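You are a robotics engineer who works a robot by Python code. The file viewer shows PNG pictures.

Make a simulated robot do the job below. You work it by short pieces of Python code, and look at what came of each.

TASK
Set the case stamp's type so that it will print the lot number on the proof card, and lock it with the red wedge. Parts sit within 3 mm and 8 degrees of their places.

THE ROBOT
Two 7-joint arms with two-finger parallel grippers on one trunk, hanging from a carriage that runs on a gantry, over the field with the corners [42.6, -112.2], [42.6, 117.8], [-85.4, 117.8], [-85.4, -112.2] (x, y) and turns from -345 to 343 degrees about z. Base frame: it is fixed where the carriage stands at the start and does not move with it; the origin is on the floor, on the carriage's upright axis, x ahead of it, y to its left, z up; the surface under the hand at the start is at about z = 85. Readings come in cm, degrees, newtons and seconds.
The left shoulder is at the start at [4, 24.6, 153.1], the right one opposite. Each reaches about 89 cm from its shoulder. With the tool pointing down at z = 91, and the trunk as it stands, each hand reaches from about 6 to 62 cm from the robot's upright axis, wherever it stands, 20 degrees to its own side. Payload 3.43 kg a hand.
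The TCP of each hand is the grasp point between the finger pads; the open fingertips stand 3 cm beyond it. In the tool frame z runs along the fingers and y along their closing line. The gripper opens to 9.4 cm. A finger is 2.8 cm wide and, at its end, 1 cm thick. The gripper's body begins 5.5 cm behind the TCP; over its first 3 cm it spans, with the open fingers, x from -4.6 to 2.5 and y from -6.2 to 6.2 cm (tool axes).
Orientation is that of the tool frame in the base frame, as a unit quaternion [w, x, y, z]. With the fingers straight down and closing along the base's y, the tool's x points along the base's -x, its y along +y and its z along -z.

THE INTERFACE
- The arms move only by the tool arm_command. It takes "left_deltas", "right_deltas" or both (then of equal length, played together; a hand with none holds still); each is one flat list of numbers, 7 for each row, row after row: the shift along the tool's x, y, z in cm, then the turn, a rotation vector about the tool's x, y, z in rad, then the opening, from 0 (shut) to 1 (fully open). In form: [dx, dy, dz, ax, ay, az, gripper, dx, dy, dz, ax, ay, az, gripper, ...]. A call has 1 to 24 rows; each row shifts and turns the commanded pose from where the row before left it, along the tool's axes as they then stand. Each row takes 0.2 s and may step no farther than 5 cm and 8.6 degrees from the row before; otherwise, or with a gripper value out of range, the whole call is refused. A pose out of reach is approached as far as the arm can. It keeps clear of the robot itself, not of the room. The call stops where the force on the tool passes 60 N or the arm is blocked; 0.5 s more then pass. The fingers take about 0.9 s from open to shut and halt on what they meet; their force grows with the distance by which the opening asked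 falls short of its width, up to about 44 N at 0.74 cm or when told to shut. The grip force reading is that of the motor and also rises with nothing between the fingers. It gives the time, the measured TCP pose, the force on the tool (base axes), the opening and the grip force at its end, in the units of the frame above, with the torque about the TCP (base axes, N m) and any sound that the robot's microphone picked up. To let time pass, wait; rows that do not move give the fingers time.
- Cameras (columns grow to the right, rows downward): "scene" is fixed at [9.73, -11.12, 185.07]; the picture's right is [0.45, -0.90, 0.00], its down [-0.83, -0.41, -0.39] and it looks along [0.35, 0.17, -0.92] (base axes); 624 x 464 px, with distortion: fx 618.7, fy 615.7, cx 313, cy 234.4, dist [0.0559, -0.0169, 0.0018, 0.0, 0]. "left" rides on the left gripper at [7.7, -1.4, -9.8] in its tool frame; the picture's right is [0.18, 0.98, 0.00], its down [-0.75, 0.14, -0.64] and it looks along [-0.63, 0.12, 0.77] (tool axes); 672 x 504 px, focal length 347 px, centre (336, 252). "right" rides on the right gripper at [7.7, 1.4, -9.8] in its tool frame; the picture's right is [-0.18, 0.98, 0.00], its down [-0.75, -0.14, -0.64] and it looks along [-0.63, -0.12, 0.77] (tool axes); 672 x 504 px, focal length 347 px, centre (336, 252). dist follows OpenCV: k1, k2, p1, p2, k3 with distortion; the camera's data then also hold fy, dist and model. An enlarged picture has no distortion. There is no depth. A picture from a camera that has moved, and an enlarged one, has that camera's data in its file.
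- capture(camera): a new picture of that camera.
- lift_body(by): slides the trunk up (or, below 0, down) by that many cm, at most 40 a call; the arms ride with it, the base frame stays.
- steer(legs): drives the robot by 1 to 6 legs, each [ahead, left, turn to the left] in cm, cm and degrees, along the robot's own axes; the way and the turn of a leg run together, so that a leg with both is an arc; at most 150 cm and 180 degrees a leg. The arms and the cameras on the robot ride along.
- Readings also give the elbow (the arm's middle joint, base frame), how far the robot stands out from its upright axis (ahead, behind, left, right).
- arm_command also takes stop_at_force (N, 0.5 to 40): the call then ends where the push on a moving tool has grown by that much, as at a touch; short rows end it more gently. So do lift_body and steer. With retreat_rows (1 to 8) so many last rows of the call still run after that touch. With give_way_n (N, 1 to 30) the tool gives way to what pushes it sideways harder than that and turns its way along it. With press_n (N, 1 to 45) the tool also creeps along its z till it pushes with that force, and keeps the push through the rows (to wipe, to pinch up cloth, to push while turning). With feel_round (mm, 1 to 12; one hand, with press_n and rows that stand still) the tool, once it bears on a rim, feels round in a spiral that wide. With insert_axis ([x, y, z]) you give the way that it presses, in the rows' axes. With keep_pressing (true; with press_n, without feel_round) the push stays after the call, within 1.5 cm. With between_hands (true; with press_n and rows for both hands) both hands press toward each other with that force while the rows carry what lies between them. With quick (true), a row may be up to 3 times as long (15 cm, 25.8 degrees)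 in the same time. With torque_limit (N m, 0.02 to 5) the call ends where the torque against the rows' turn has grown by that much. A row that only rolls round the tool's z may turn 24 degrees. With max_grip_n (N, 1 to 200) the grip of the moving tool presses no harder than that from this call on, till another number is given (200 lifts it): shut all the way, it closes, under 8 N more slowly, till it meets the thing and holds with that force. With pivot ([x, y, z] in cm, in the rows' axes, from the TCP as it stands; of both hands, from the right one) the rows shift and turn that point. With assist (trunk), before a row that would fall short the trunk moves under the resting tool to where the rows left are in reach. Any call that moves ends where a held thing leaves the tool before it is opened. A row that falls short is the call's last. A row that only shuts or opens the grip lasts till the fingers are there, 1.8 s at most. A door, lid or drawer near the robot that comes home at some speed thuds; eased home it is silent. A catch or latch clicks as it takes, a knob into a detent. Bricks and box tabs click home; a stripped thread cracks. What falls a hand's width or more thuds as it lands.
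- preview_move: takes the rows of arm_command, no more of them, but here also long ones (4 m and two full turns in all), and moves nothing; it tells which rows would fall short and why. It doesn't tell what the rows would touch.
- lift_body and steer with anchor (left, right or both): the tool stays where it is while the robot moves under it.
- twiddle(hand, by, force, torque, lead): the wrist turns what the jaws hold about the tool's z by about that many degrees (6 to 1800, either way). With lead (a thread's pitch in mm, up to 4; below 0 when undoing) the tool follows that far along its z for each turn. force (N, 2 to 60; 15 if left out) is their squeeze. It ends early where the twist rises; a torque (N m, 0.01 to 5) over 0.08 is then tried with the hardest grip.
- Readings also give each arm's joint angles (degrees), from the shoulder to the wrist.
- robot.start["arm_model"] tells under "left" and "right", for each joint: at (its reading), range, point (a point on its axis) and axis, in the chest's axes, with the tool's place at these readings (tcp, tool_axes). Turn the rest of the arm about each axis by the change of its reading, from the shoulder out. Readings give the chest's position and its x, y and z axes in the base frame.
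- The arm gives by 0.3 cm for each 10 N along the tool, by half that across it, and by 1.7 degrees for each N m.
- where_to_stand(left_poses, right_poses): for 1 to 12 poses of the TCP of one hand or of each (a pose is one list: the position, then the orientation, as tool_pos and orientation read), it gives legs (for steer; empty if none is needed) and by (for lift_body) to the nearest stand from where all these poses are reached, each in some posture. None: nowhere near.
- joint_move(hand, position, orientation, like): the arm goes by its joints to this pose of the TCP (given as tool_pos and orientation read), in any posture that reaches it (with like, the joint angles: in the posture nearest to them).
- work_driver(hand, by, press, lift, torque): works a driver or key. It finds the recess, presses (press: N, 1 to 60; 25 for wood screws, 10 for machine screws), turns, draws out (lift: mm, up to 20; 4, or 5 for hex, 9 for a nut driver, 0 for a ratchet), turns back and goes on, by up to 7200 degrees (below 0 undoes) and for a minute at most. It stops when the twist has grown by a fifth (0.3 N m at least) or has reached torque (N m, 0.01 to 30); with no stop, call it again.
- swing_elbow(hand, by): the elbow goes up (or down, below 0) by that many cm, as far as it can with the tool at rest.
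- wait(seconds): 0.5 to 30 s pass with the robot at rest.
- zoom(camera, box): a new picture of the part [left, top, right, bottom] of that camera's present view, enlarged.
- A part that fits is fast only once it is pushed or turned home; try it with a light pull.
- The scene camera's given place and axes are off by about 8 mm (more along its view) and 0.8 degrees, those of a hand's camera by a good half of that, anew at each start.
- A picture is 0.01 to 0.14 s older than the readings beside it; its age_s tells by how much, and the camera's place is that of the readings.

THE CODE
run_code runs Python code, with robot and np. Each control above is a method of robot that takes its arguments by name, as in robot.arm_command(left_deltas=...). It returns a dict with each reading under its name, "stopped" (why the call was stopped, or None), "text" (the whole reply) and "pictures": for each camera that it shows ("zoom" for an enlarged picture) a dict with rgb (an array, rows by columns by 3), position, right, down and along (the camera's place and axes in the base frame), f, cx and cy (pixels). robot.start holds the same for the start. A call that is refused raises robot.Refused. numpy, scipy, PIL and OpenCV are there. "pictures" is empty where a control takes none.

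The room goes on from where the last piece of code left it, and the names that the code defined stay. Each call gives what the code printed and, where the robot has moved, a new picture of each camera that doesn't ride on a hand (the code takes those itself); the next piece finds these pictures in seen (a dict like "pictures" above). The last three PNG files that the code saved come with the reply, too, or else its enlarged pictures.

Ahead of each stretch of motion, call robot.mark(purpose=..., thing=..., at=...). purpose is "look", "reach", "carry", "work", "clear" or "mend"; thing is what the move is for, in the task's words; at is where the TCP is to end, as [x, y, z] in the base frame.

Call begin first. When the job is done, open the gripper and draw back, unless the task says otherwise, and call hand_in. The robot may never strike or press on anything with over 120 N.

Request:
begin()

```text
The code runs in /workdir/runs/start0.
t: 0.0
left_tool_pos: [55.88, 27.69, 108.15]
left_orientation: [0.0, -0.001, 1.0, 0.0]
left_force: [0.8, 1.0, 0.3]
left_wrist_torque: [0.02, 0.02, -0.01]
left_finger_gap: 9.4
left_finger_force: 0.0
left_joint angles: [22.7, 1.1, 4.0, 78.5, -2.7, -101.3, -1.4]
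left_elbow: [19.86, 25.72, 123.1]
right_tool_pos: [60.51, -26.53, 108.1]
right_orientation: [0.0, 0.0, 1.0, 0.0]
right_force: [-0.1, -0.1, 0.3]
right_wrist_torque: [0.0, -0.02, -0.01]
right_finger_gap: 9.37
right_finger_force: 0.0
right_joint angles: [31.5, 1.0, 1.5, 65.3, 0.7, -96.8, -2.5]
right_elbow: [24.13, -25.18, 125.92]
trunk travel left (down, up): [-68.4, 9.7]
robot x, y, heading: [0.12, 0.1, 0.2]
stands out: [65.2, 9.4, 33.9, 32.7]
chest position: [0.03, 0.0, 153.16]
chest axes: [[1.0, 0.0, 0.0], [0.0, 1.0, 0.0], [0.0, 0.0, 1.0]]
at 0 s; pictures: scene
```

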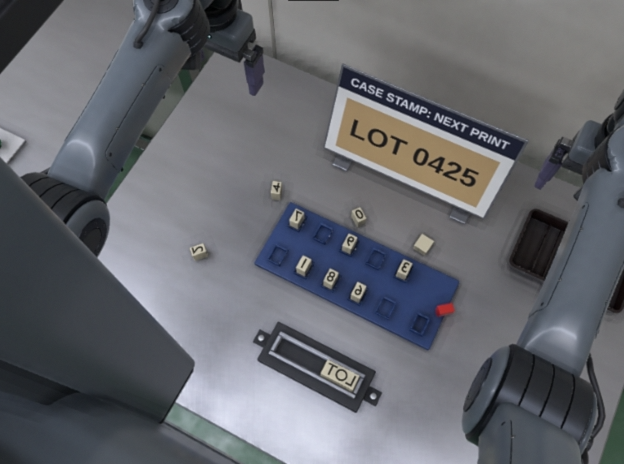

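```python
import numpy as np, cv2
from PIL import Image
print(robot.start.keys())
for k,v in robot.start.items():
    if k not in('pictures','text'): print(k,v)
sc=robot.start['pictures']['scene']
print({k:v for k,v in sc.items() if k!='rgb'})
def sv(p,n):
    Image.fromarray(p['rgb']).save(n)
z1=robot.zoom(camera='scene',box=[240,305,396,421])
z2=robot.zoom(camera='scene',box=[245,165,475,355])
z3=robot.zoom(camera='scene',box=[160,160,320,280])
print(z1['text'])
sv(z1['pictures']['zoom'],'z1.png');sv(z2['pictures']['zoom'],'z2.png');sv(z3['pictures']['zoom'],'z3.png')
print({k:v for k,v in z1['pictures']['zoom'].items() if k!='rgb'},z1['pictures']['zoom']['rgb'].shape)
```

```text
dict_keys(['stopped', 'text', 't', 'left_tool_pos', 'left_orientation', 'left_force', 'left_wrist_torque', 'left_finger_gap', 'left_finger_force', 'left_joint angles', 'left_elbow', 'right_tool_pos', 'right_orientation', 'right_force', 'right_wrist_torque', 'right_finger_gap', 'right_finger_force', 'right_joint angles', 'right_elbow', 'trunk travel left (down, up)', 'robot x, y, heading', 'stands out', 'chest position', 'chest axes', 'pictures', 'arm_model'])
stopped None
t 0.0
left_tool_pos [55.88, 27.69, 108.15]
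left_orientation [0.0, -0.001, 1.0, 0.0]
left_force [0.8, 1.0, 0.3]
left_wrist_torque [0.02, 0.02, -0.01]
left_finger_gap 9.4
left_finger_force 0.0
left_joint angles [22.7, 1.1, 4.0, 78.5, -2.7, -101.3, -1.4]
left_elbow [19.86, 25.72, 123.1]
right_tool_pos [60.51, -26.53, 108.1]
right_orientation [0.0, 0.0, 1.0, 0.0]
right_force [-0.1, -0.1, 0.3]
right_wrist_torque [0.0, -0.02, -0.01]
right_finger_gap 9.37
right_finger_force 0.0
right_joint angles [31.5, 1.0, 1.5, 65.3, 0.7, -96.8, -2.5]
right_elbow [24.13, -25.18, 125.92]
trunk travel left (down, up) [-68.4, 9.7]
robot x, y, heading [0.12, 0.1, 0.2]
stands out [65.2, 9.4, 33.9, 32.7]
chest position [0.03, 0.0, 153.16]
chest axes [[1.0, 0.0, 0.0], [0.0, 1.0, 0.0], [0.0, 0.0, 1.0]]
arm_model {'left': {'at': [22.74, 1.08, 3.95, 78.52, -2.71, -101.29, -1.4], 'range': [[-66.0, 170.0], [-23.0, 147.0], [-147.0, 147.0], [2.0, 144.0], [-84.0, 84.0], [-115.0, 115.0], [-172.0, 172.0]], 'point': [[4.0, 17.32, 0.0], [4.0, 24.62, 0.0], [7.93, 24.81, -9.37], [19.97, 25.47, -30.03], [48.27, 27.51, -27.56], [55.93, 27.7, -26.03], [55.93, 27.7, -31.53]], 'axis': [[0.0, -1.0, 0.0], [0.9222, 0.0, 0.3866], [-0.3865, -0.0189, 0.9221], [0.0709, -0.9974, 0.0093], [-0.1957, -0.0048, 0.9807], [0.0246, -0.9997, 0.0], [0.0, 0.0, 1.0]], 'slides': [False, False, False, False, False, False, False], 'tcp': [55.93, 27.7, -45.03], 'tool_axes': [[-1.0, -0.0001, 0.0], [-0.0001, 1.0, 0.0], [0.0, 0.0, -1.0]]}, 'right': {'at': [31.55, 0.97, 1.48, 65.28, 0.74, -96.85, -2.5], 'range': [[-66.0, 170.0], [-23.0, 147.0], [-147.0, 147.0], [2.0, 144.0], [-84.0, 84.0], [-115.0, 115.0], [-172.0, 172.0]], 'point': [[4.0, -17.32, 0.0], [4.0, -24.62, 0.0], [9.32, -24.79, -8.66], [24.39, -25.27, -27.23], [52.85, -26.15, -26.96], [60.6, -26.49, -26.03], [60.6, -26.49, -31.53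]], 'axis': [[0.0, -1.0, 0.0], [-0.8522, 0.0, -0.5232], [0.5231, -0.017, -0.8521], [-0.0308, -0.9995, 0.001], [0.1191, -0.0046, -0.9929], [-0.0436, -0.999, -0.0006], [0.0, 0.0006, -1.0]], 'slides': [False, False, False, False, False, False, False], 'tcp': [60.6, -26.48, -45.03], 'tool_axes': [[-1.0, 0.0, 0.0], [0.0, 1.0, 0.0006], [0.0, 0.0006, -1.0]]}}
{'position': array([  9.73, -11.12, 185.07]), 'right': array([ 0.4457, -0.8952,  0.    ]), 'down': array([-0.8255, -0.411 , -0.3869]), 'along': array([ 0.3464,  0.1725, -0.9221]), 'f': 618.7, 'cx': 313.0, 'cy': 234.4, 'fy': 615.7, 'dist': array([ 0.0559, -0.0169,  0.0018,  0.    ,  0.    ]), 'model': 'radial', 'age_s': 0.116}
3.97 times; it has an f, cx and cy of its own
{'position': array([  9.73, -11.12, 185.07]), 'right': array([ 0.4457, -0.8952,  0.    ]), 'down': array([-0.8255, -0.411 , -0.3869]), 'along': array([ 0.3464,  0.1725, -0.9221]), 'f': 2454.7, 'cx': 292.2, 'cy': -280.8, 'age_s': 0.116} (458, 624, 3)
at 0 s; pictures: z1.png, z2.png, z3.png
```

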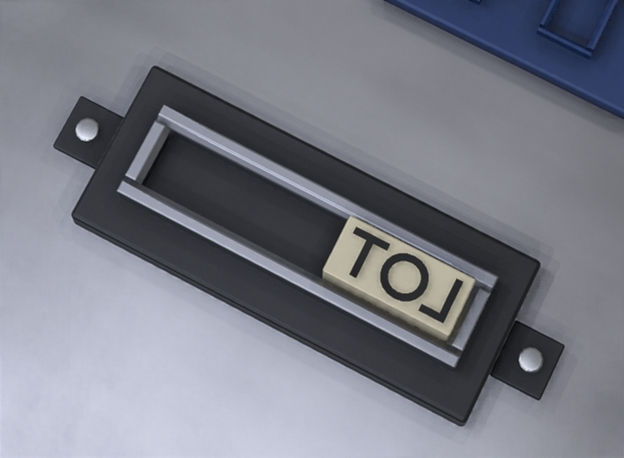

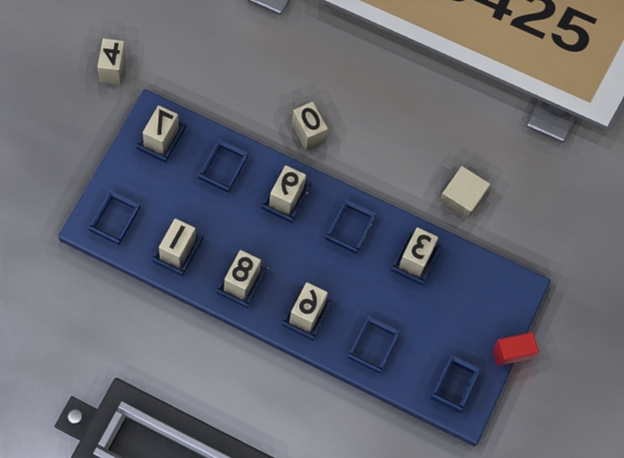

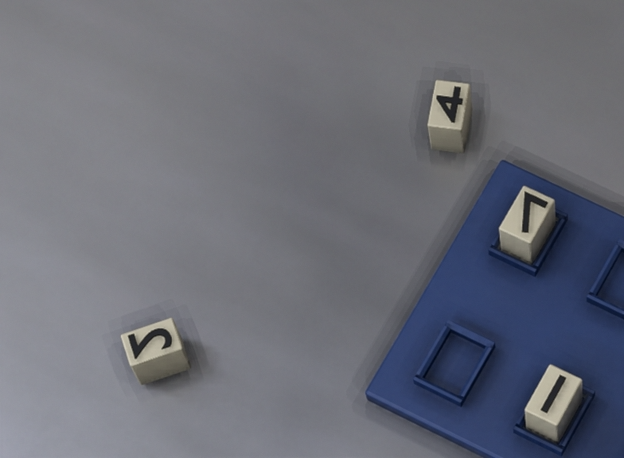

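```python
def zm(cam,c,h=26):
    r=robot.zoom(camera=cam,box=[int(c[0]-h*1.345),int(c[1]-h),int(c[0]+h*1.345),int(c[1]+h)])
    return r['pictures']['zoom']
Z={}
for n,c in dict(two=(198,252),four=(276,189),zero=(359,216),blank=(424,243),wedge=(445,310)).items():
    Z[n]=zm('scene',c,26)
    print(n,Z[n]['rgb'].shape,Z[n]['f'],Z[n]['cx'],Z[n]['cy'])
Image.fromarray(np.hstack([Z['two']['rgb'],Z['four']['rgb']])).save('a.png')
Image.fromarray(np.hstack([Z['zero']['rgb'],Z['blank']['rgb']])).save('b.png')
sv(Z['wedge'],'c.png')
```

```text
two (458, 624, 3) 5433.1 1323.7 74.2
four (458, 624, 3) 5433.1 641.1 629.7
zero (458, 624, 3) 5424.7 -86.7 391.3
blank (458, 624, 3) 5433.1 -656.0 153.4
wedge (458, 624, 3) 5441.6 -840.0 -435.6
at 0 s; pictures: a.png, b.png, c.png
```

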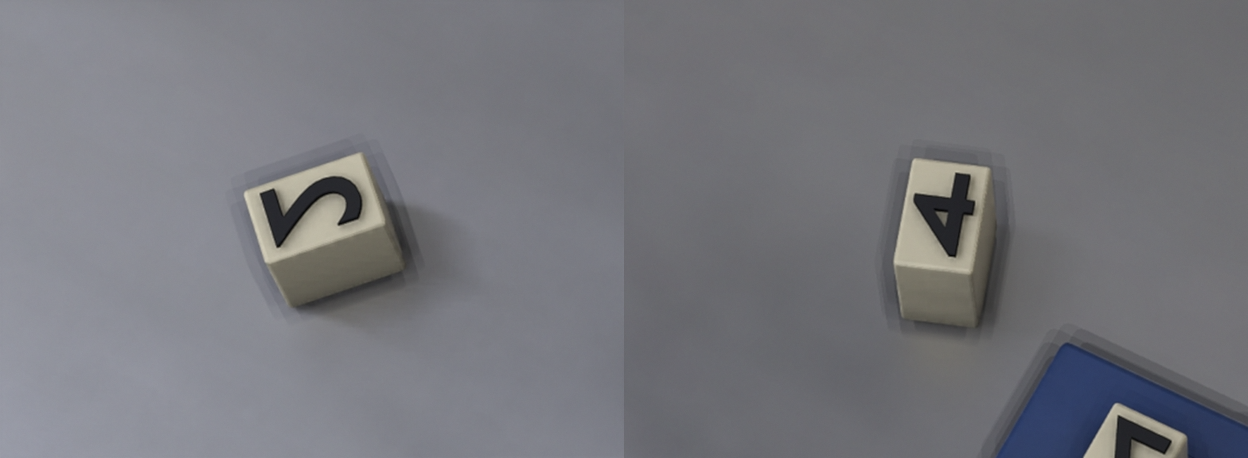

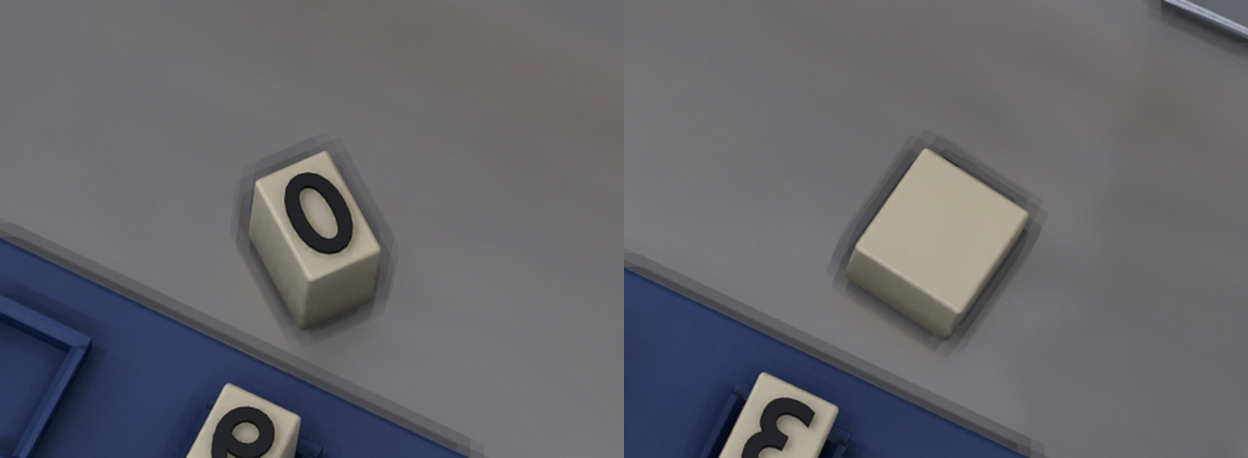

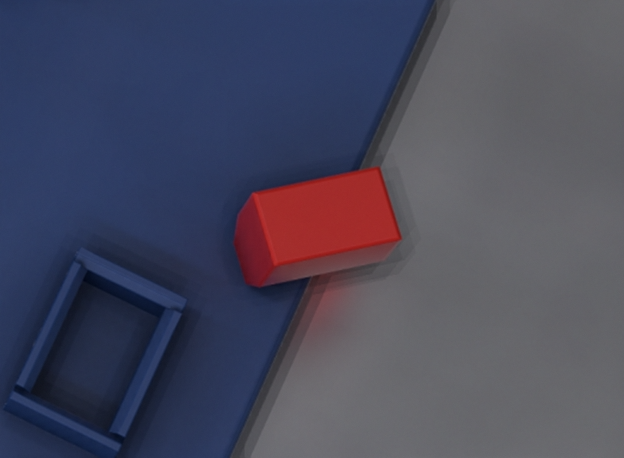

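```python
def ray(p,u,v):
    if 'dist' in p and p.get('dist') is not None:
        K=np.array([[p['f'],0,p['cx']],[0,p.get('fy',p['f']),p['cy']],[0,0,1]])
        x,y=cv2.undistortPoints(np.array([[[u,v]]],float),K,np.array(p['dist'],float))[0,0]
    else:
        x=(u-p['cx'])/p['f'];y=(v-p['cy'])/p.get('fy',p['f'])
    d=x*np.array(p['right'])+y*np.array(p['down'])+np.array(p['along'])
    return np.array(p['position'],float),d/np.linalg.norm(d)
def onz(p,u,v,z):
    o,d=ray(p,u,v);return o+d*(z-o[2])/d[2]
def proj(p,X):
    q=np.array(X,float)-p['position']
    z=q@p['along']
    return np.array([p['cx']+p['f']*(q@p['right'])/z,p['cy']+p.get('fy',p['f'])*(q@p['down'])/z])
np.set_printoptions(precision=2,suppress=True,linewidth=150)
for n,c in dict(two=(198,250),four=(276,187),zero=(359,214),blank=(424,243),wedge=(445,310),LOT=(342,374),slotL=(280,343)).items():
    print(n,onz(sc,*c,87))
for n,c in dict(t1=(290,202),t2=(255,264),t3=(430,349),t4=(460,281),cardL=(325,148),cardR=(483,218),b1=(262,338),b2=(374,396)).items():
    print(n,onz(sc,*c,85.3))
L0=robot.capture(camera='left')['pictures']['left'];R0=robot.capture(camera='right')['pictures']['right']
sv(L0,'a.png');sv(R0,'b.png')
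print({k:v for k,v in L0.items() if k!='rgb'})
```

```text
two [35.29 23.42 87.  ]
four [51.86 17.2  87.  ]
zero [53.61  1.78 87.  ]
blank [ 53.59 -10.43  87.  ]
wedge [ 44.15 -18.    87.  ]
LOT [27.3  -7.44 87.  ]
slotL [27.31  3.52 87.  ]
t1 [51.03 14.04 85.3 ]
t2 [37.84 13.98 85.3 ]
t3 [ 37.59 -18.36  85.3 ]
t4 [ 50.61 -18.5   85.3 ]
cardL [63.86 13.34 85.3 ]
cardR [ 63.39 -17.85  85.3 ]
b1 [27.04  6.79 85.3 ]
b2 [ 26.77 -13.32  85.3 ]
{'position': array([ 48.25,  26.43, 117.76]), 'right': array([-0.18,  0.98, -0.  ]), 'down': array([0.75, 0.14, 0.64]), 'along': array([ 0.63,  0.12, -0.77]), 'f': 346.9, 'cx': 336.0, 'cy': 252.0, 'age_s': 0.129}
at 0 s; pictures: a.png, b.png
```

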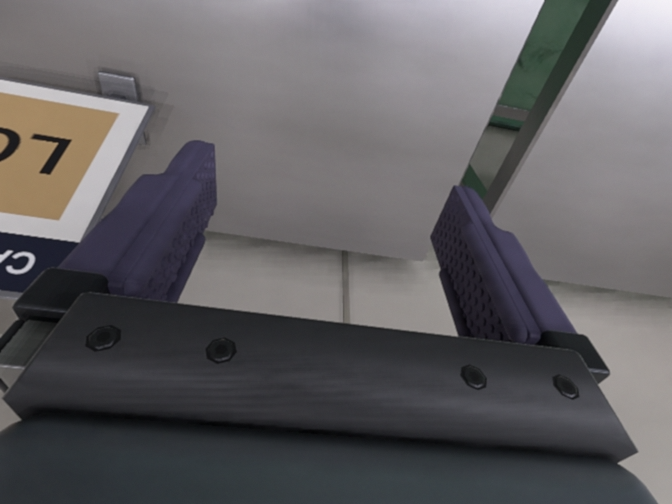

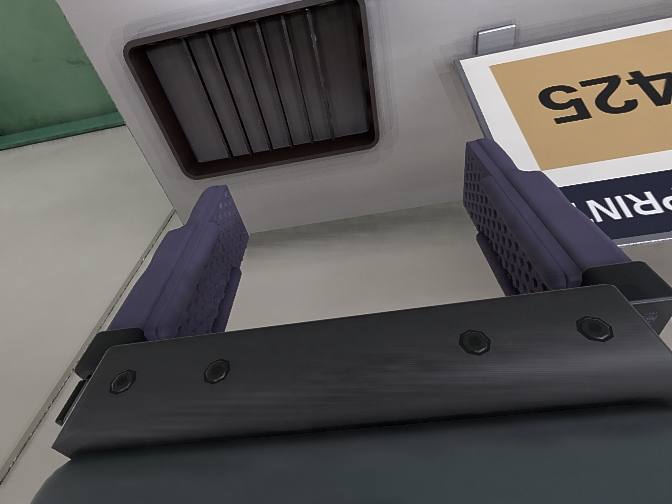

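```python
from scipy.optimize import least_squares
from scipy.spatial.transform import Rotation as Rot
def fitbox(p,top,bot,z0=85.0):
    # top: 4 px corners in order; bot: dict idx->px
    c=np.mean([onz(p,*t,z0+2.3) for t in top],0)
    e=onz(p,*top[1],z0+2.3)-onz(p,*top[0],z0+2.3)
    e2=onz(p,*top[3],z0+2.3)-onz(p,*top[0],z0+2.3)
    s=np.sign(np.cross(e,e2)[2])
    def cor(x):
        a=np.array([np.cos(x[2]),np.sin(x[2]),0]);b=s*np.array([-a[1],a[0],0])
        return [np.array([x[0],x[1],z0+x[5]])+i*a*x[3]/2+j*b*x[4]/2 for i,j in[(-1,-1),(1,-1),(1,1),(-1,1)]]
    def f(x):
        C=cor(x);r=[proj(p,C[i])-top[i] for i in range(4)]
        r+=[proj(p,C[i]-[0,0,x[5]])-b for i,b in bot.items()]
        return np.concatenate(r)
    r=least_squares(f,[c[0],c[1],np.arctan2(e[1],e[0]),np.linalg.norm(e),np.linalg.norm(e2),2.3])
    x=r.x.copy();x[2]=np.degrees(x[2]);return x,np.abs(r.fun).max()
print('two',fitbox(Z['two'],[(244,191),(363,151),(388,222),(267,264)],{3:(293,308),2:(404,268)}))
print('four',fitbox(Z['four'],[(288,157),(370,165),(349,273),(270,264)],{3:(277,321),2:(353,328)}))
print('zero',fitbox(Z['zero'],[(255,181),(327,150),(381,250),(308,282)],{3:(303,330),2:(374,298),0:(249,230)}))
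print('blank',fitbox(Z['blank'],[(302,147),(406,214),(334,316),(230,248)],{3:(222,274),2:(323,340)}))
print('wedge',[onz(Z['wedge'],*t,88) for t in [(254,193),(380,167),(401,239),(273,265)]])
# card top
for px,y in [((343,65),13.3),((527,140),-17.85)]:
    o,d=ray(sc,*px);print(o+d*(y-o[1])/d[1])
Z['sl']=robot.zoom(camera='scene',box=[258,318,328,370])['pictures']['zoom']
Z['sr']=robot.zoom(camera='scene',box=[310,350,380,402])['pictures']['zoom']
Image.fromarray(np.hstack([Z['sl']['rgb'],Z['sr']['rgb']])).save('a.png')
b=zm('scene',(424,243),14);w=zm('scene',(445,310),14)
Z['b2']=b;Z['w2']=w
Image.fromarray(np.hstack([b['rgb'],w['rgb']])).save('b.png')
f1=robot.zoom(camera='right',box=[420,120,640,300])['pictures']['zoom'];f2=robot.zoom(camera='right',box=[80,170,300,350])['pictures']['zoom']
Image.fromarray(np.hstack([f2['rgb'],f1['rgb']])).save('c.png')
```

```text
two (array([ 35.24,  23.3 , -42.63,   2.37,   1.59,   2.47]), np.float64(2.4071436453687056))
four (array([ 51.58,  16.96, -71.26,   1.61,   2.45,   2.54]), np.float64(2.245554287703442))
zero (array([ 53.39,   1.65, -38.5 ,   1.6 ,   2.42,   2.35]), np.float64(1.5888749581823163))
blank (array([ 53.84, -10.48, -99.54,   2.39,   2.65,   1.33]), np.float64(1.5921923264523912))
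wedge [array([ 43.93, -16.64,  88.  ]), array([ 45.43, -18.54,  88.  ]), array([ 44.32, -19.39,  88.  ]), array([ 42.82, -17.46,  88.  ])]
[ 69.71  13.3  102.74]
[ 67.94 -17.85 104.73]
at 0 s; pictures: a.png, b.png, c.png
```

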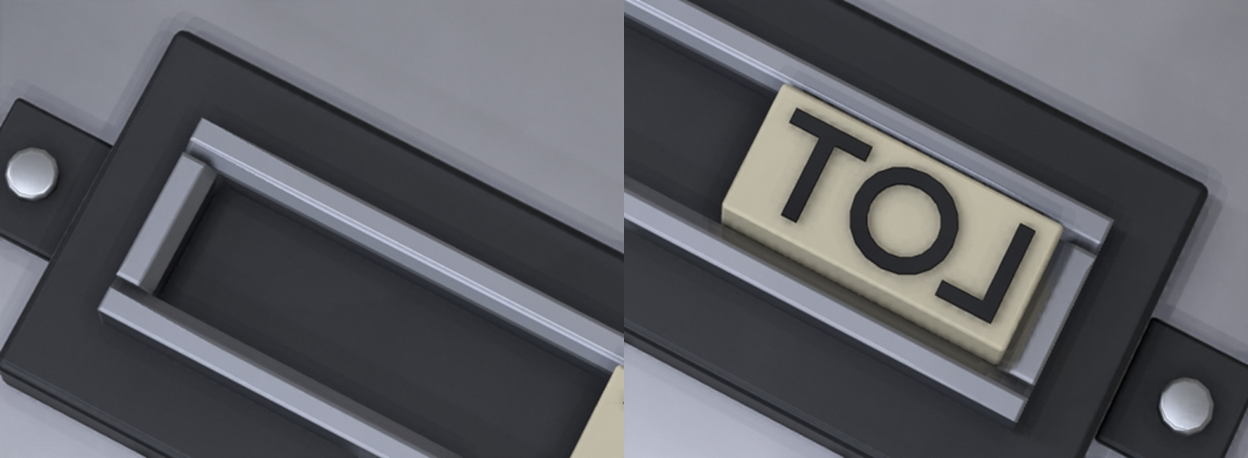

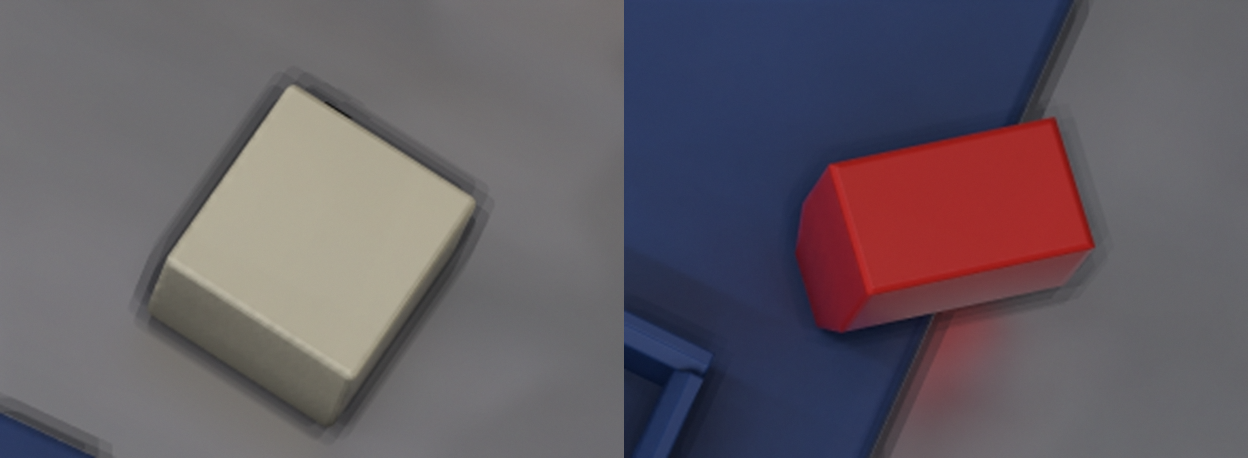

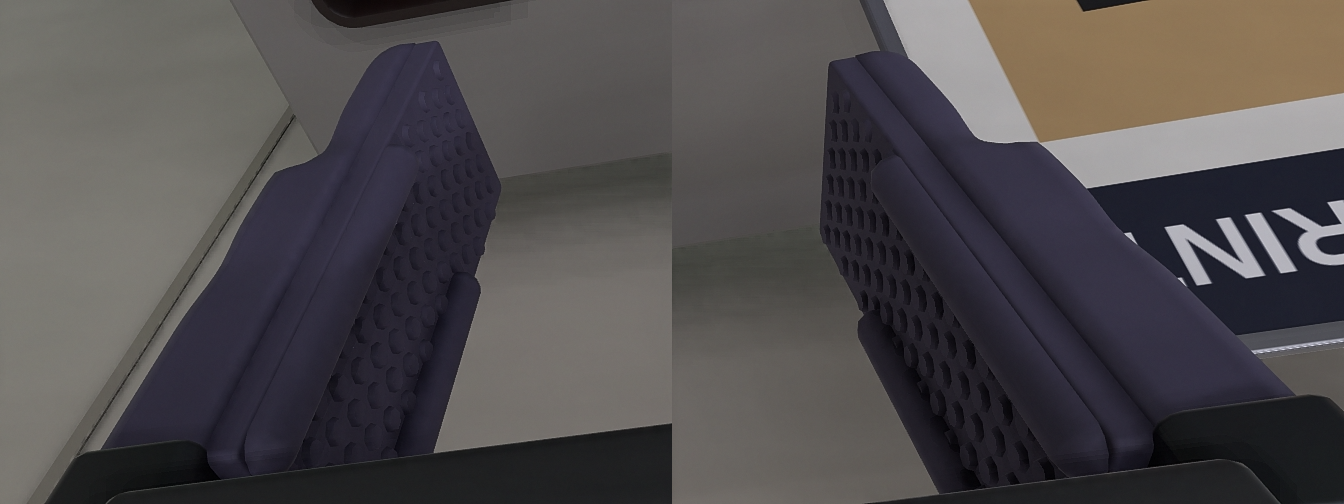

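```python
def Rq(q): return Rot.from_quat([q[1],q[2],q[3],q[0]]).as_matrix()
for n,px in dict(railfarL_out=(203,119),railnearL_out=(100,310),endw_out1=(185,153),endw_out2=(118,274),endw_in1=(205,164),endw_in2=(138,285),endw_low1=(217,176),endw_low2=(153,293)).items():
    print(n,onz(Z['sl'],*px,87.2))
for n,px in dict(farR=(1114-624,221),nearR=(1017-624,422)).items(): print(n,onz(Z['sr'],*px,87.2))
for n,px in dict(a=(782-624,85),b=(1064-624,227),c=(1001-624,352),d=(721-624,204)).items(): print('LOT',n,onz(Z['sr'],*px,88.4))
Rr=Rq(robot.start['right_orientation']);Pr=np.array(robot.start['right_tool_pos'])
for p,pts,y in[(f2,[(439,42),(501,188),(415,150),(480,285)],-4.69),(f1,[(829-672,62),(821-672,233),(873-672,170),(858-672,322)],4.69)]:
    for px in pts:
        o,d=ray(p,*px);o=Rr.T@(o-Pr);d=Rr.T@d
        print(o+d*(y-o[1])/d[1])
fl1=robot.zoom(camera='left',box=[60,120,280,300])['pictures']['zoom'];fl2=robot.zoom(camera='left',box=[380,170,600,350])['pictures']['zoom']
Image.fromarray(np.hstack([fl1['rgb'],fl2['rgb']])).save('c.png')
# top-down rectified scene
def rect(p,x0,x1,y0,y1,z,s=20):
    xs=x1-np.arange(int((x1-x0)*s))/s;ys=y1-np.arange(int((y1-y0)*s))/s
    X,Y=np.meshgrid(xs,ys,indexing='ij');Q=np.stack([X,Y,np.full_like(X,z)],-1)-p['position']
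    d=Q@p['along'];u=p['cx']+p['f']*(Q@p['right'])/d;v=p['cy']+p.get('fy',p['f'])*(Q@p['down'])/d
    return cv2.remap(p['rgb'],u.astype('f4'),v.astype('f4'),cv2.INTER_CUBIC)
zz=robot.zoom(camera='scene',box=[170,160,490,420])['pictures']['zoom']
Image.fromarray(rect(zz,20,60,-24,28,87.5,20)).save('a.png')
```

```text
railfarL_out [28.98  4.27 87.2 ]
railnearL_out [25.06  4.31 87.2 ]
endw_out1 [28.27  4.27 87.2 ]
endw_out2 [25.78  4.32 87.2 ]
endw_in1 [28.26  3.85 87.2 ]
endw_in2 [25.76  3.91 87.2 ]
endw_low1 [28.16  3.56 87.2 ]
endw_low2 [25.75  3.6  87.2 ]
farR [ 28.74 -10.75  87.2 ]
nearR [ 24.82 -10.68  87.2 ]
LOT a [28.05 -4.52 88.4 ]
LOT b [ 28.02 -10.02  88.4 ]
LOT c [25.59 -9.94 88.4 ]
LOT d [25.71 -4.48 88.4 ]
[ 0.77 -4.69  4.27]
[-2.2  -4.69  4.19]
[ 0.26 -4.69  1.97]
[-2.46 -4.69  1.91]
[2.69 4.69 0.34]
[0.54 4.69 0.29]
[ 2.24  4.69 -1.23]
[ 0.32  4.69 -1.2 ]
at 0 s; pictures: c.png, a.png
```

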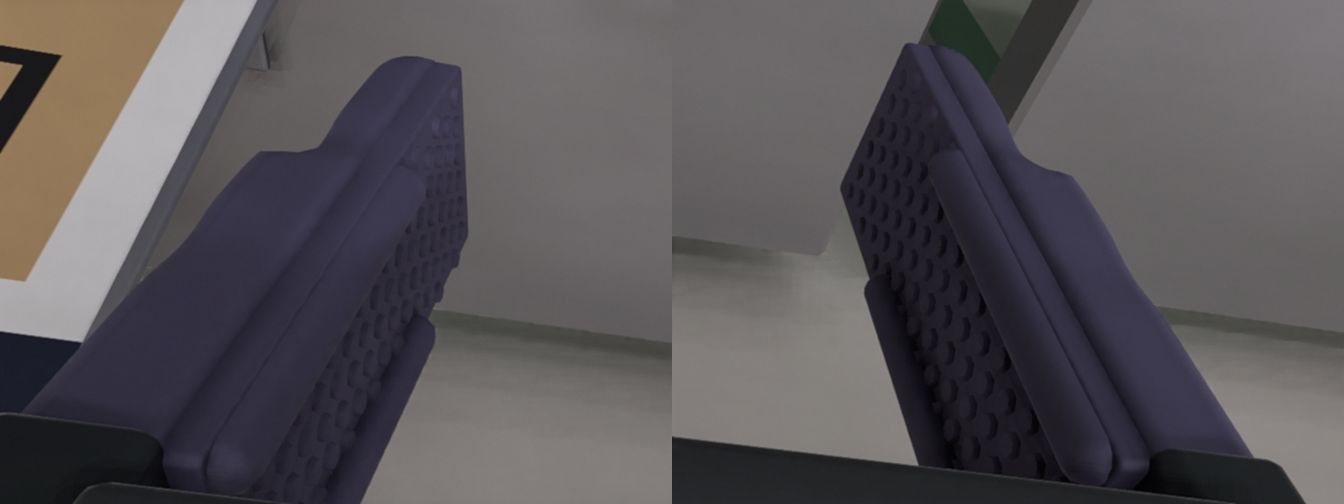

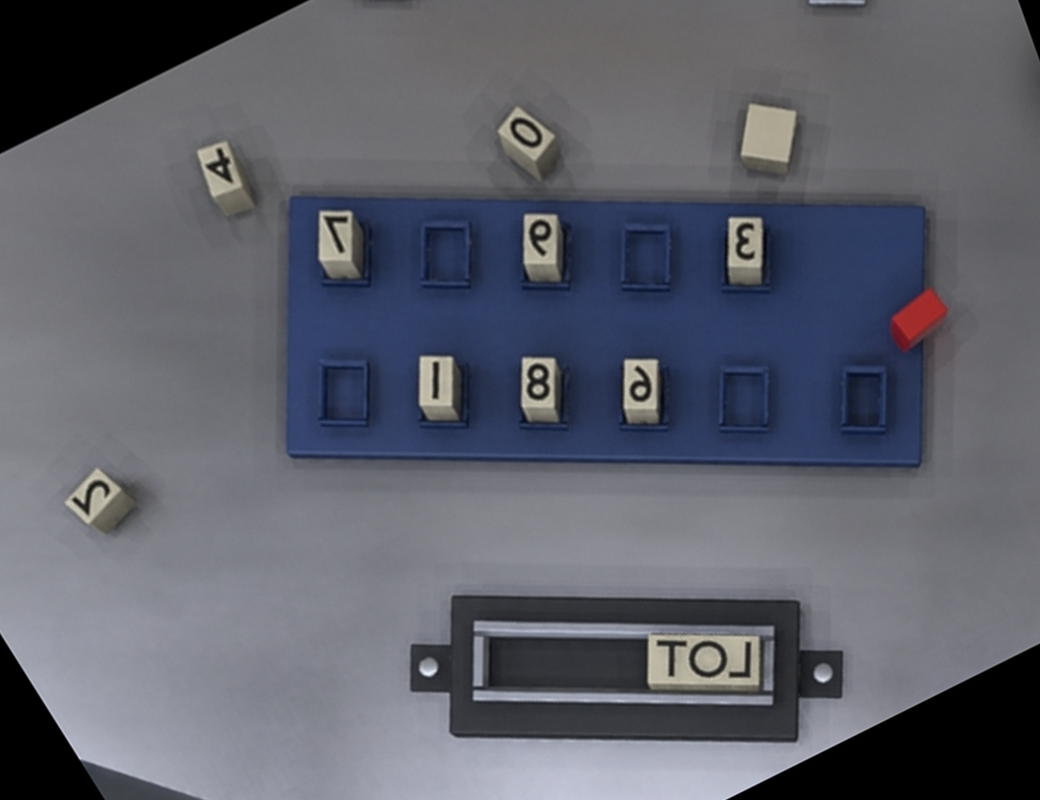

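```python
from scipy.spatial.transform import Slerp
S={'last':robot.start,'g':{'left':1.0,'right':1.0}}
def pose(h,r=None):
    r=r or S['last'];return np.array(r[h+'_tool_pos'],float),Rq(r[h+'_orientation'])
def Rdown(psi,tilt=0):
    a=np.radians(psi);x=np.array([np.cos(a),np.sin(a),0]);z=np.array([0,0,-1.]);y=np.cross(z,x)
    return np.column_stack([x,y,z])@Rot.from_rotvec([0,np.radians(tilt),0]).as_matrix()
def psi_of(R): return np.degrees(np.arctan2(R[1,0],R[0,0]))%360
def rows_from(P,Rs,G):
    out=[]
    for i in range(1,len(P)):
        out.append(list(Rs[i-1].T@(P[i]-P[i-1]))+list(Rot.from_matrix(Rs[i-1].T@Rs[i]).as_rotvec())+[float(np.clip(G[i],0,1))])
    return out
def plan(h,wps,vmax=4.0,wmax=8.0,blend=2.5,start=None,g0=None,ease=True):
    """wps: list of (pos,R,g). Polyline with rounded corners, eased speed."""
    p0,R0=start or pose(h);g0=S['g'][h] if g0 is None else g0
    W=[(p0,R0,g0)]+[(np.array(p,float),R,g) for p,R,g in wps]
    P=[];Q=[];G=[];ds=0.05
    for a,b in zip(W[:-1],W[1:]):
        rv=Rot.from_matrix(a[1].T@b[1]).as_rotvec()
        L=max(np.linalg.norm(b[0]-a[0])/vmax,np.degrees(np.linalg.norm(rv))/wmax,0.05)
        n=int(np.ceil(L/ds))
        for t in np.arange(n)/n:
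            P.append(a[0]+t*(b[0]-a[0]));Q.append(Rot.from_matrix(a[1]@Rot.from_rotvec(rv*t).as_matrix()).as_quat());G.append(a[2]+t*(b[2]-a[2]))
    P.append(W[-1][0]);Q.append(Rot.from_matrix(W[-1][1]).as_quat());G.append(W[-1][2])
    for i in range(1,len(Q)):
        if Q[i]@Q[i-1]<0:Q[i]=-Q[i]
    A=np.column_stack([P,Q,G]);k=max(1,int(blend/ds/2)*2+1) if ease else 1
    A=np.vstack([np.repeat(A[:1],k-1,0),A,np.repeat(A[-1:],k-1,0)])
    A=np.column_stack([np.convolve(A[:,j],np.ones(k)/k,'valid') for j in range(8)])
    n=max(1,int(np.ceil((len(A)-1)*ds)));t=np.linspace(0,len(A)-1,n+1)
    A=np.column_stack([np.interp(t,np.arange(len(A)),A[:,j]) for j in range(8)])
    return rows_from(A[:,:3],[Rot.from_quat(q).as_matrix() for q in A[:,3:7]],A[:,7])
def show(r,h):
    p,R=pose(h,r)
    print(h,'t',r['t'],'pos',p,'psi %.1f'%psi_of(R),'z',R[:,2].round(3),'F',r[h+'_force'],'gap',r[h+'_finger_gap'],'gf',r[h+'_finger_force'],'stopped',r['stopped'])
def run(h,rows,**kw):
    nch=int(np.ceil(len(rows)/24));sz=int(np.ceil(len(rows)/nch))
    for i in range(0,len(rows),sz):
        ch=rows[i:i+sz]
        r=robot.arm_command(**{h+'_deltas':[float(x) for row in ch for x in row]},**kw)
        S['last']=r;S['g'][h]=ch[-1][6]
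        if r['stopped']:break
    show(r,h);return r
def prev(h,rows):
    if len(rows)>24:
        k=int(np.ceil(len(rows)/24));m=[]
        for i in range(0,len(rows),k):
            p=np.zeros(3);R=np.eye(3)
            for w in rows[i:i+k]:
                p=p+R@np.array(w[:3]);R=R@Rot.from_rotvec(w[3:6]).as_matrix()
            m.append(list(p)+list(Rot.from_matrix(R).as_rotvec())+[w[6]])
        rows=m
    print(robot.preview_move(**{h+'_deltas':[float(x) for row in rows for x in row]})['text'])
V={}
def snap(h,name):
    r=robot.capture(camera=h);p=r['pictures'][h];p['hand']=h;p['tool']=pose(h);p['gap']=S['last'][h+'_finger_gap'];V[name]=p;return p
def hz(h,name,box):
    p=robot.zoom(camera=h,box=[int(b) for b in box])['pictures']['zoom'];p['hand']=h;p['tool']=pose(h);p['gap']=S['last'][h+'_finger_gap'];V[name]=p;return p
for n,p,h in[('L0',L0,'left'),('R0',R0,'right'),('fl1',fl1,'left'),('fl2',fl2,'left'),('f1',f1,'right'),('f2',f2,'right')]:
    p['hand']=h;p['tool']=pose(h);p['gap']=S['last'][h+'_finger_gap'];V[n]=p
R=Rdown(141.5)
tgt=np.array([53.4,1.65,96.5])+0.7*R[:,0]
rows=plan('left',[(tgt+[0,2,3],R,0.5),(tgt,R,0.5)])
print(len(rows));prev('left',rows)
hl=robot.zoom(camera='scene',box=[150,0,310,120])['pictures']['zoom'];hr=robot.zoom(camera='scene',box=[500,90,624,210])['pictures']['zoom']
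sv(hl,'a.png');sv(hr,'b.png')
```

```text
10
every row is in reach
at 0 s; pictures: scene, a.png, b.png
```

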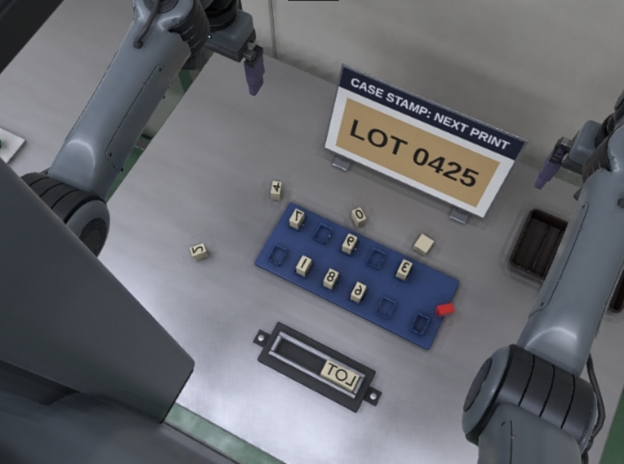

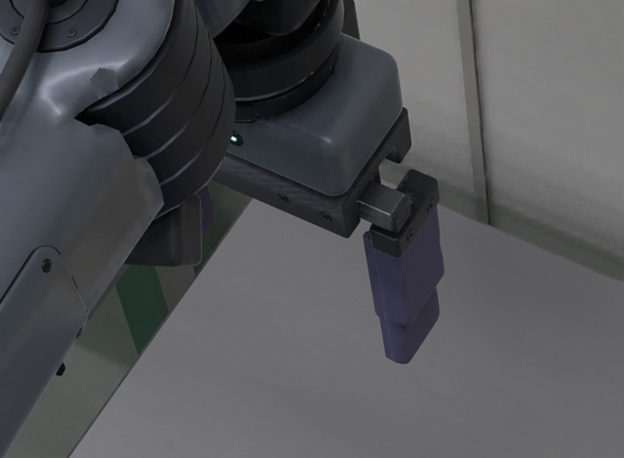

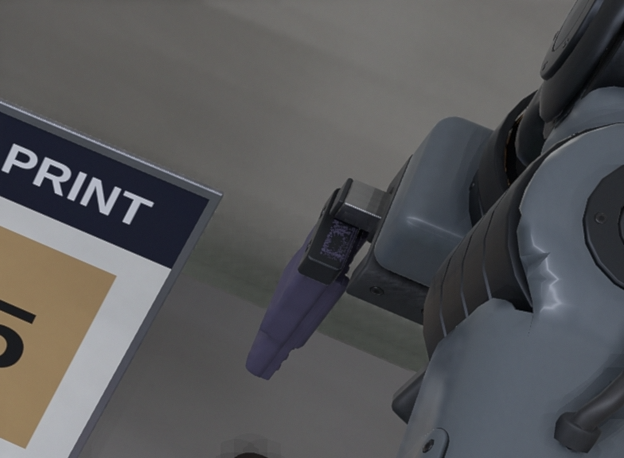

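```python
Z['hl']=hl;Z['hr']=hr;Z['all']=zz
Z['trayL']=robot.zoom(camera='scene',box=[250,195,370,305])['pictures']['zoom']
Z['trayR']=robot.zoom(camera='scene',box=[345,240,465,350])['pictures']['zoom']
robot.mark(purpose='reach',thing='type 0',at=[float(tgt[0]),float(tgt[1]),89.6])
r=run('left',rows)
print(tgt)
p=snap('left','L1');sv(p,'a.png')
```

```text
left t 2.7 pos [52.79  2.08 96.5 ] psi 141.2 z [ 0.  0. -1.] F [-0.2, -0.1, -0.1] gap 5.2 gf 0.0 stopped None
[52.85  2.09 96.5 ]
at 3 s; pictures: scene, a.png
```

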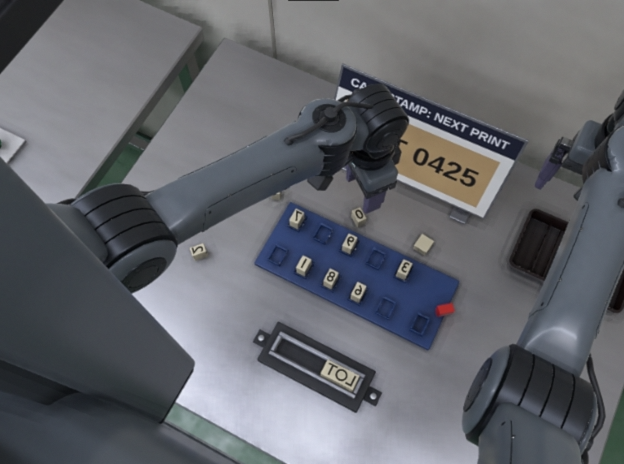

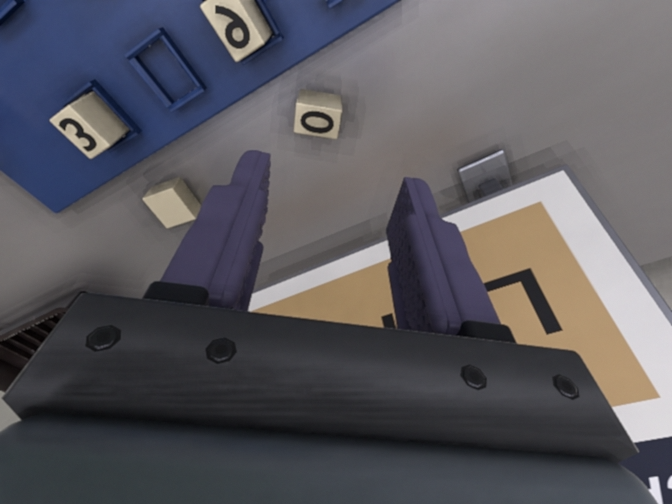

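```python
a=hz('left','L1a',[230,75,450,240]);b=hz('left','L1b',[30,70,250,235]);c=hz('left','L1c',[275,80,365,147])
d=hz('left','L1d',[180,0,320,105])
sv(a,'a.png');sv(b,'b.png')
Image.fromarray(np.hstack([c['rgb'][:500],d['rgb'][:500]])).save('c.png')
Z['h1']=robot.zoom(camera='scene',box=[300,140,420,230])['pictures']['zoom']
print(S['last']['left_finger_gap'], robot.capture(camera='left')['text'])
```

```text
5.2 taken
at 3 s; pictures: a.png, b.png, c.png
```

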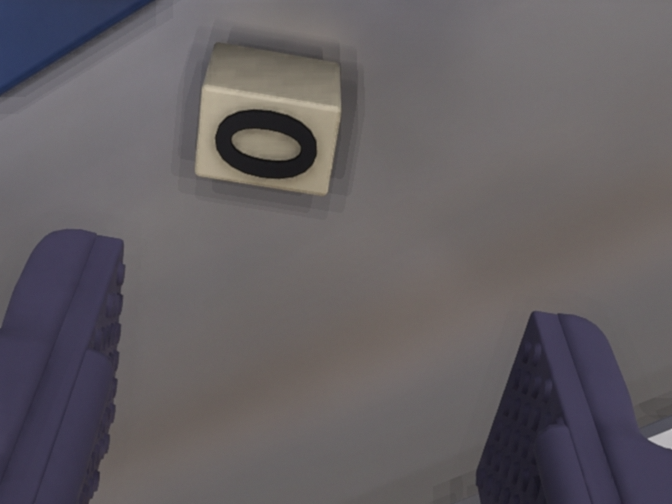

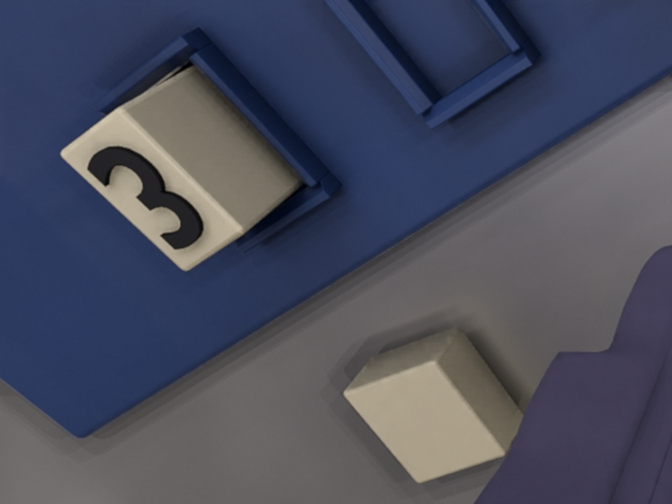

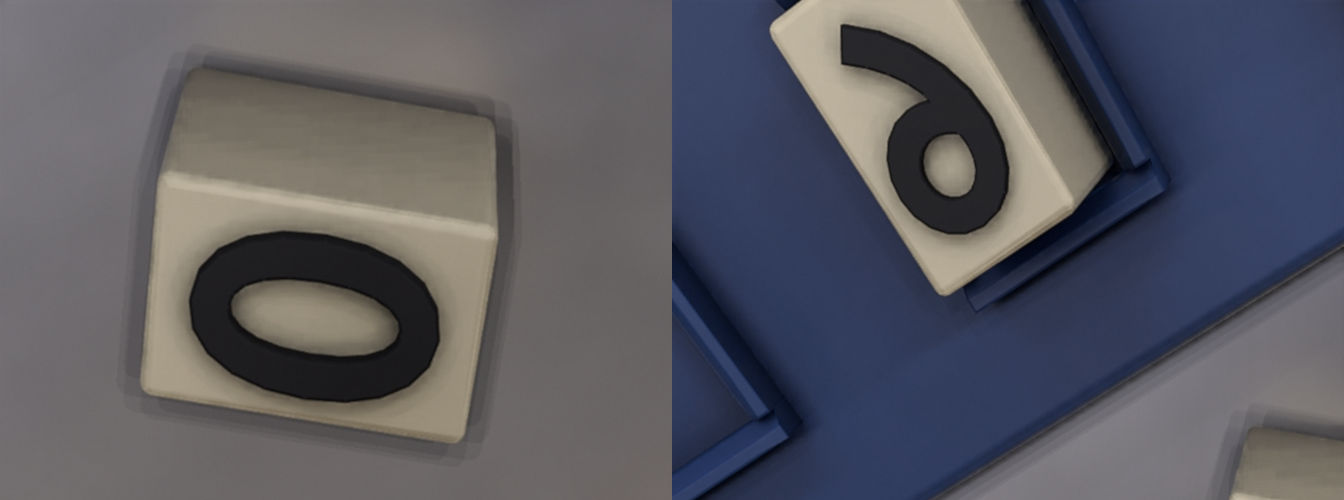

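```python
sv(Z['h1'],'a.png')
Z['n9']=zm('scene',(349,243),18);Z['n3']=zm('scene',(404,269),18);Z['tc']=zm('scene',(455,285),18)
Image.fromarray(np.hstack([Z['n9']['rgb'][:450],Z['n3']['rgb'][:450]])).save('b.png');sv(Z['tc'],'c.png')
```

```text
at 3 s; pictures: a.png, b.png, c.png
```

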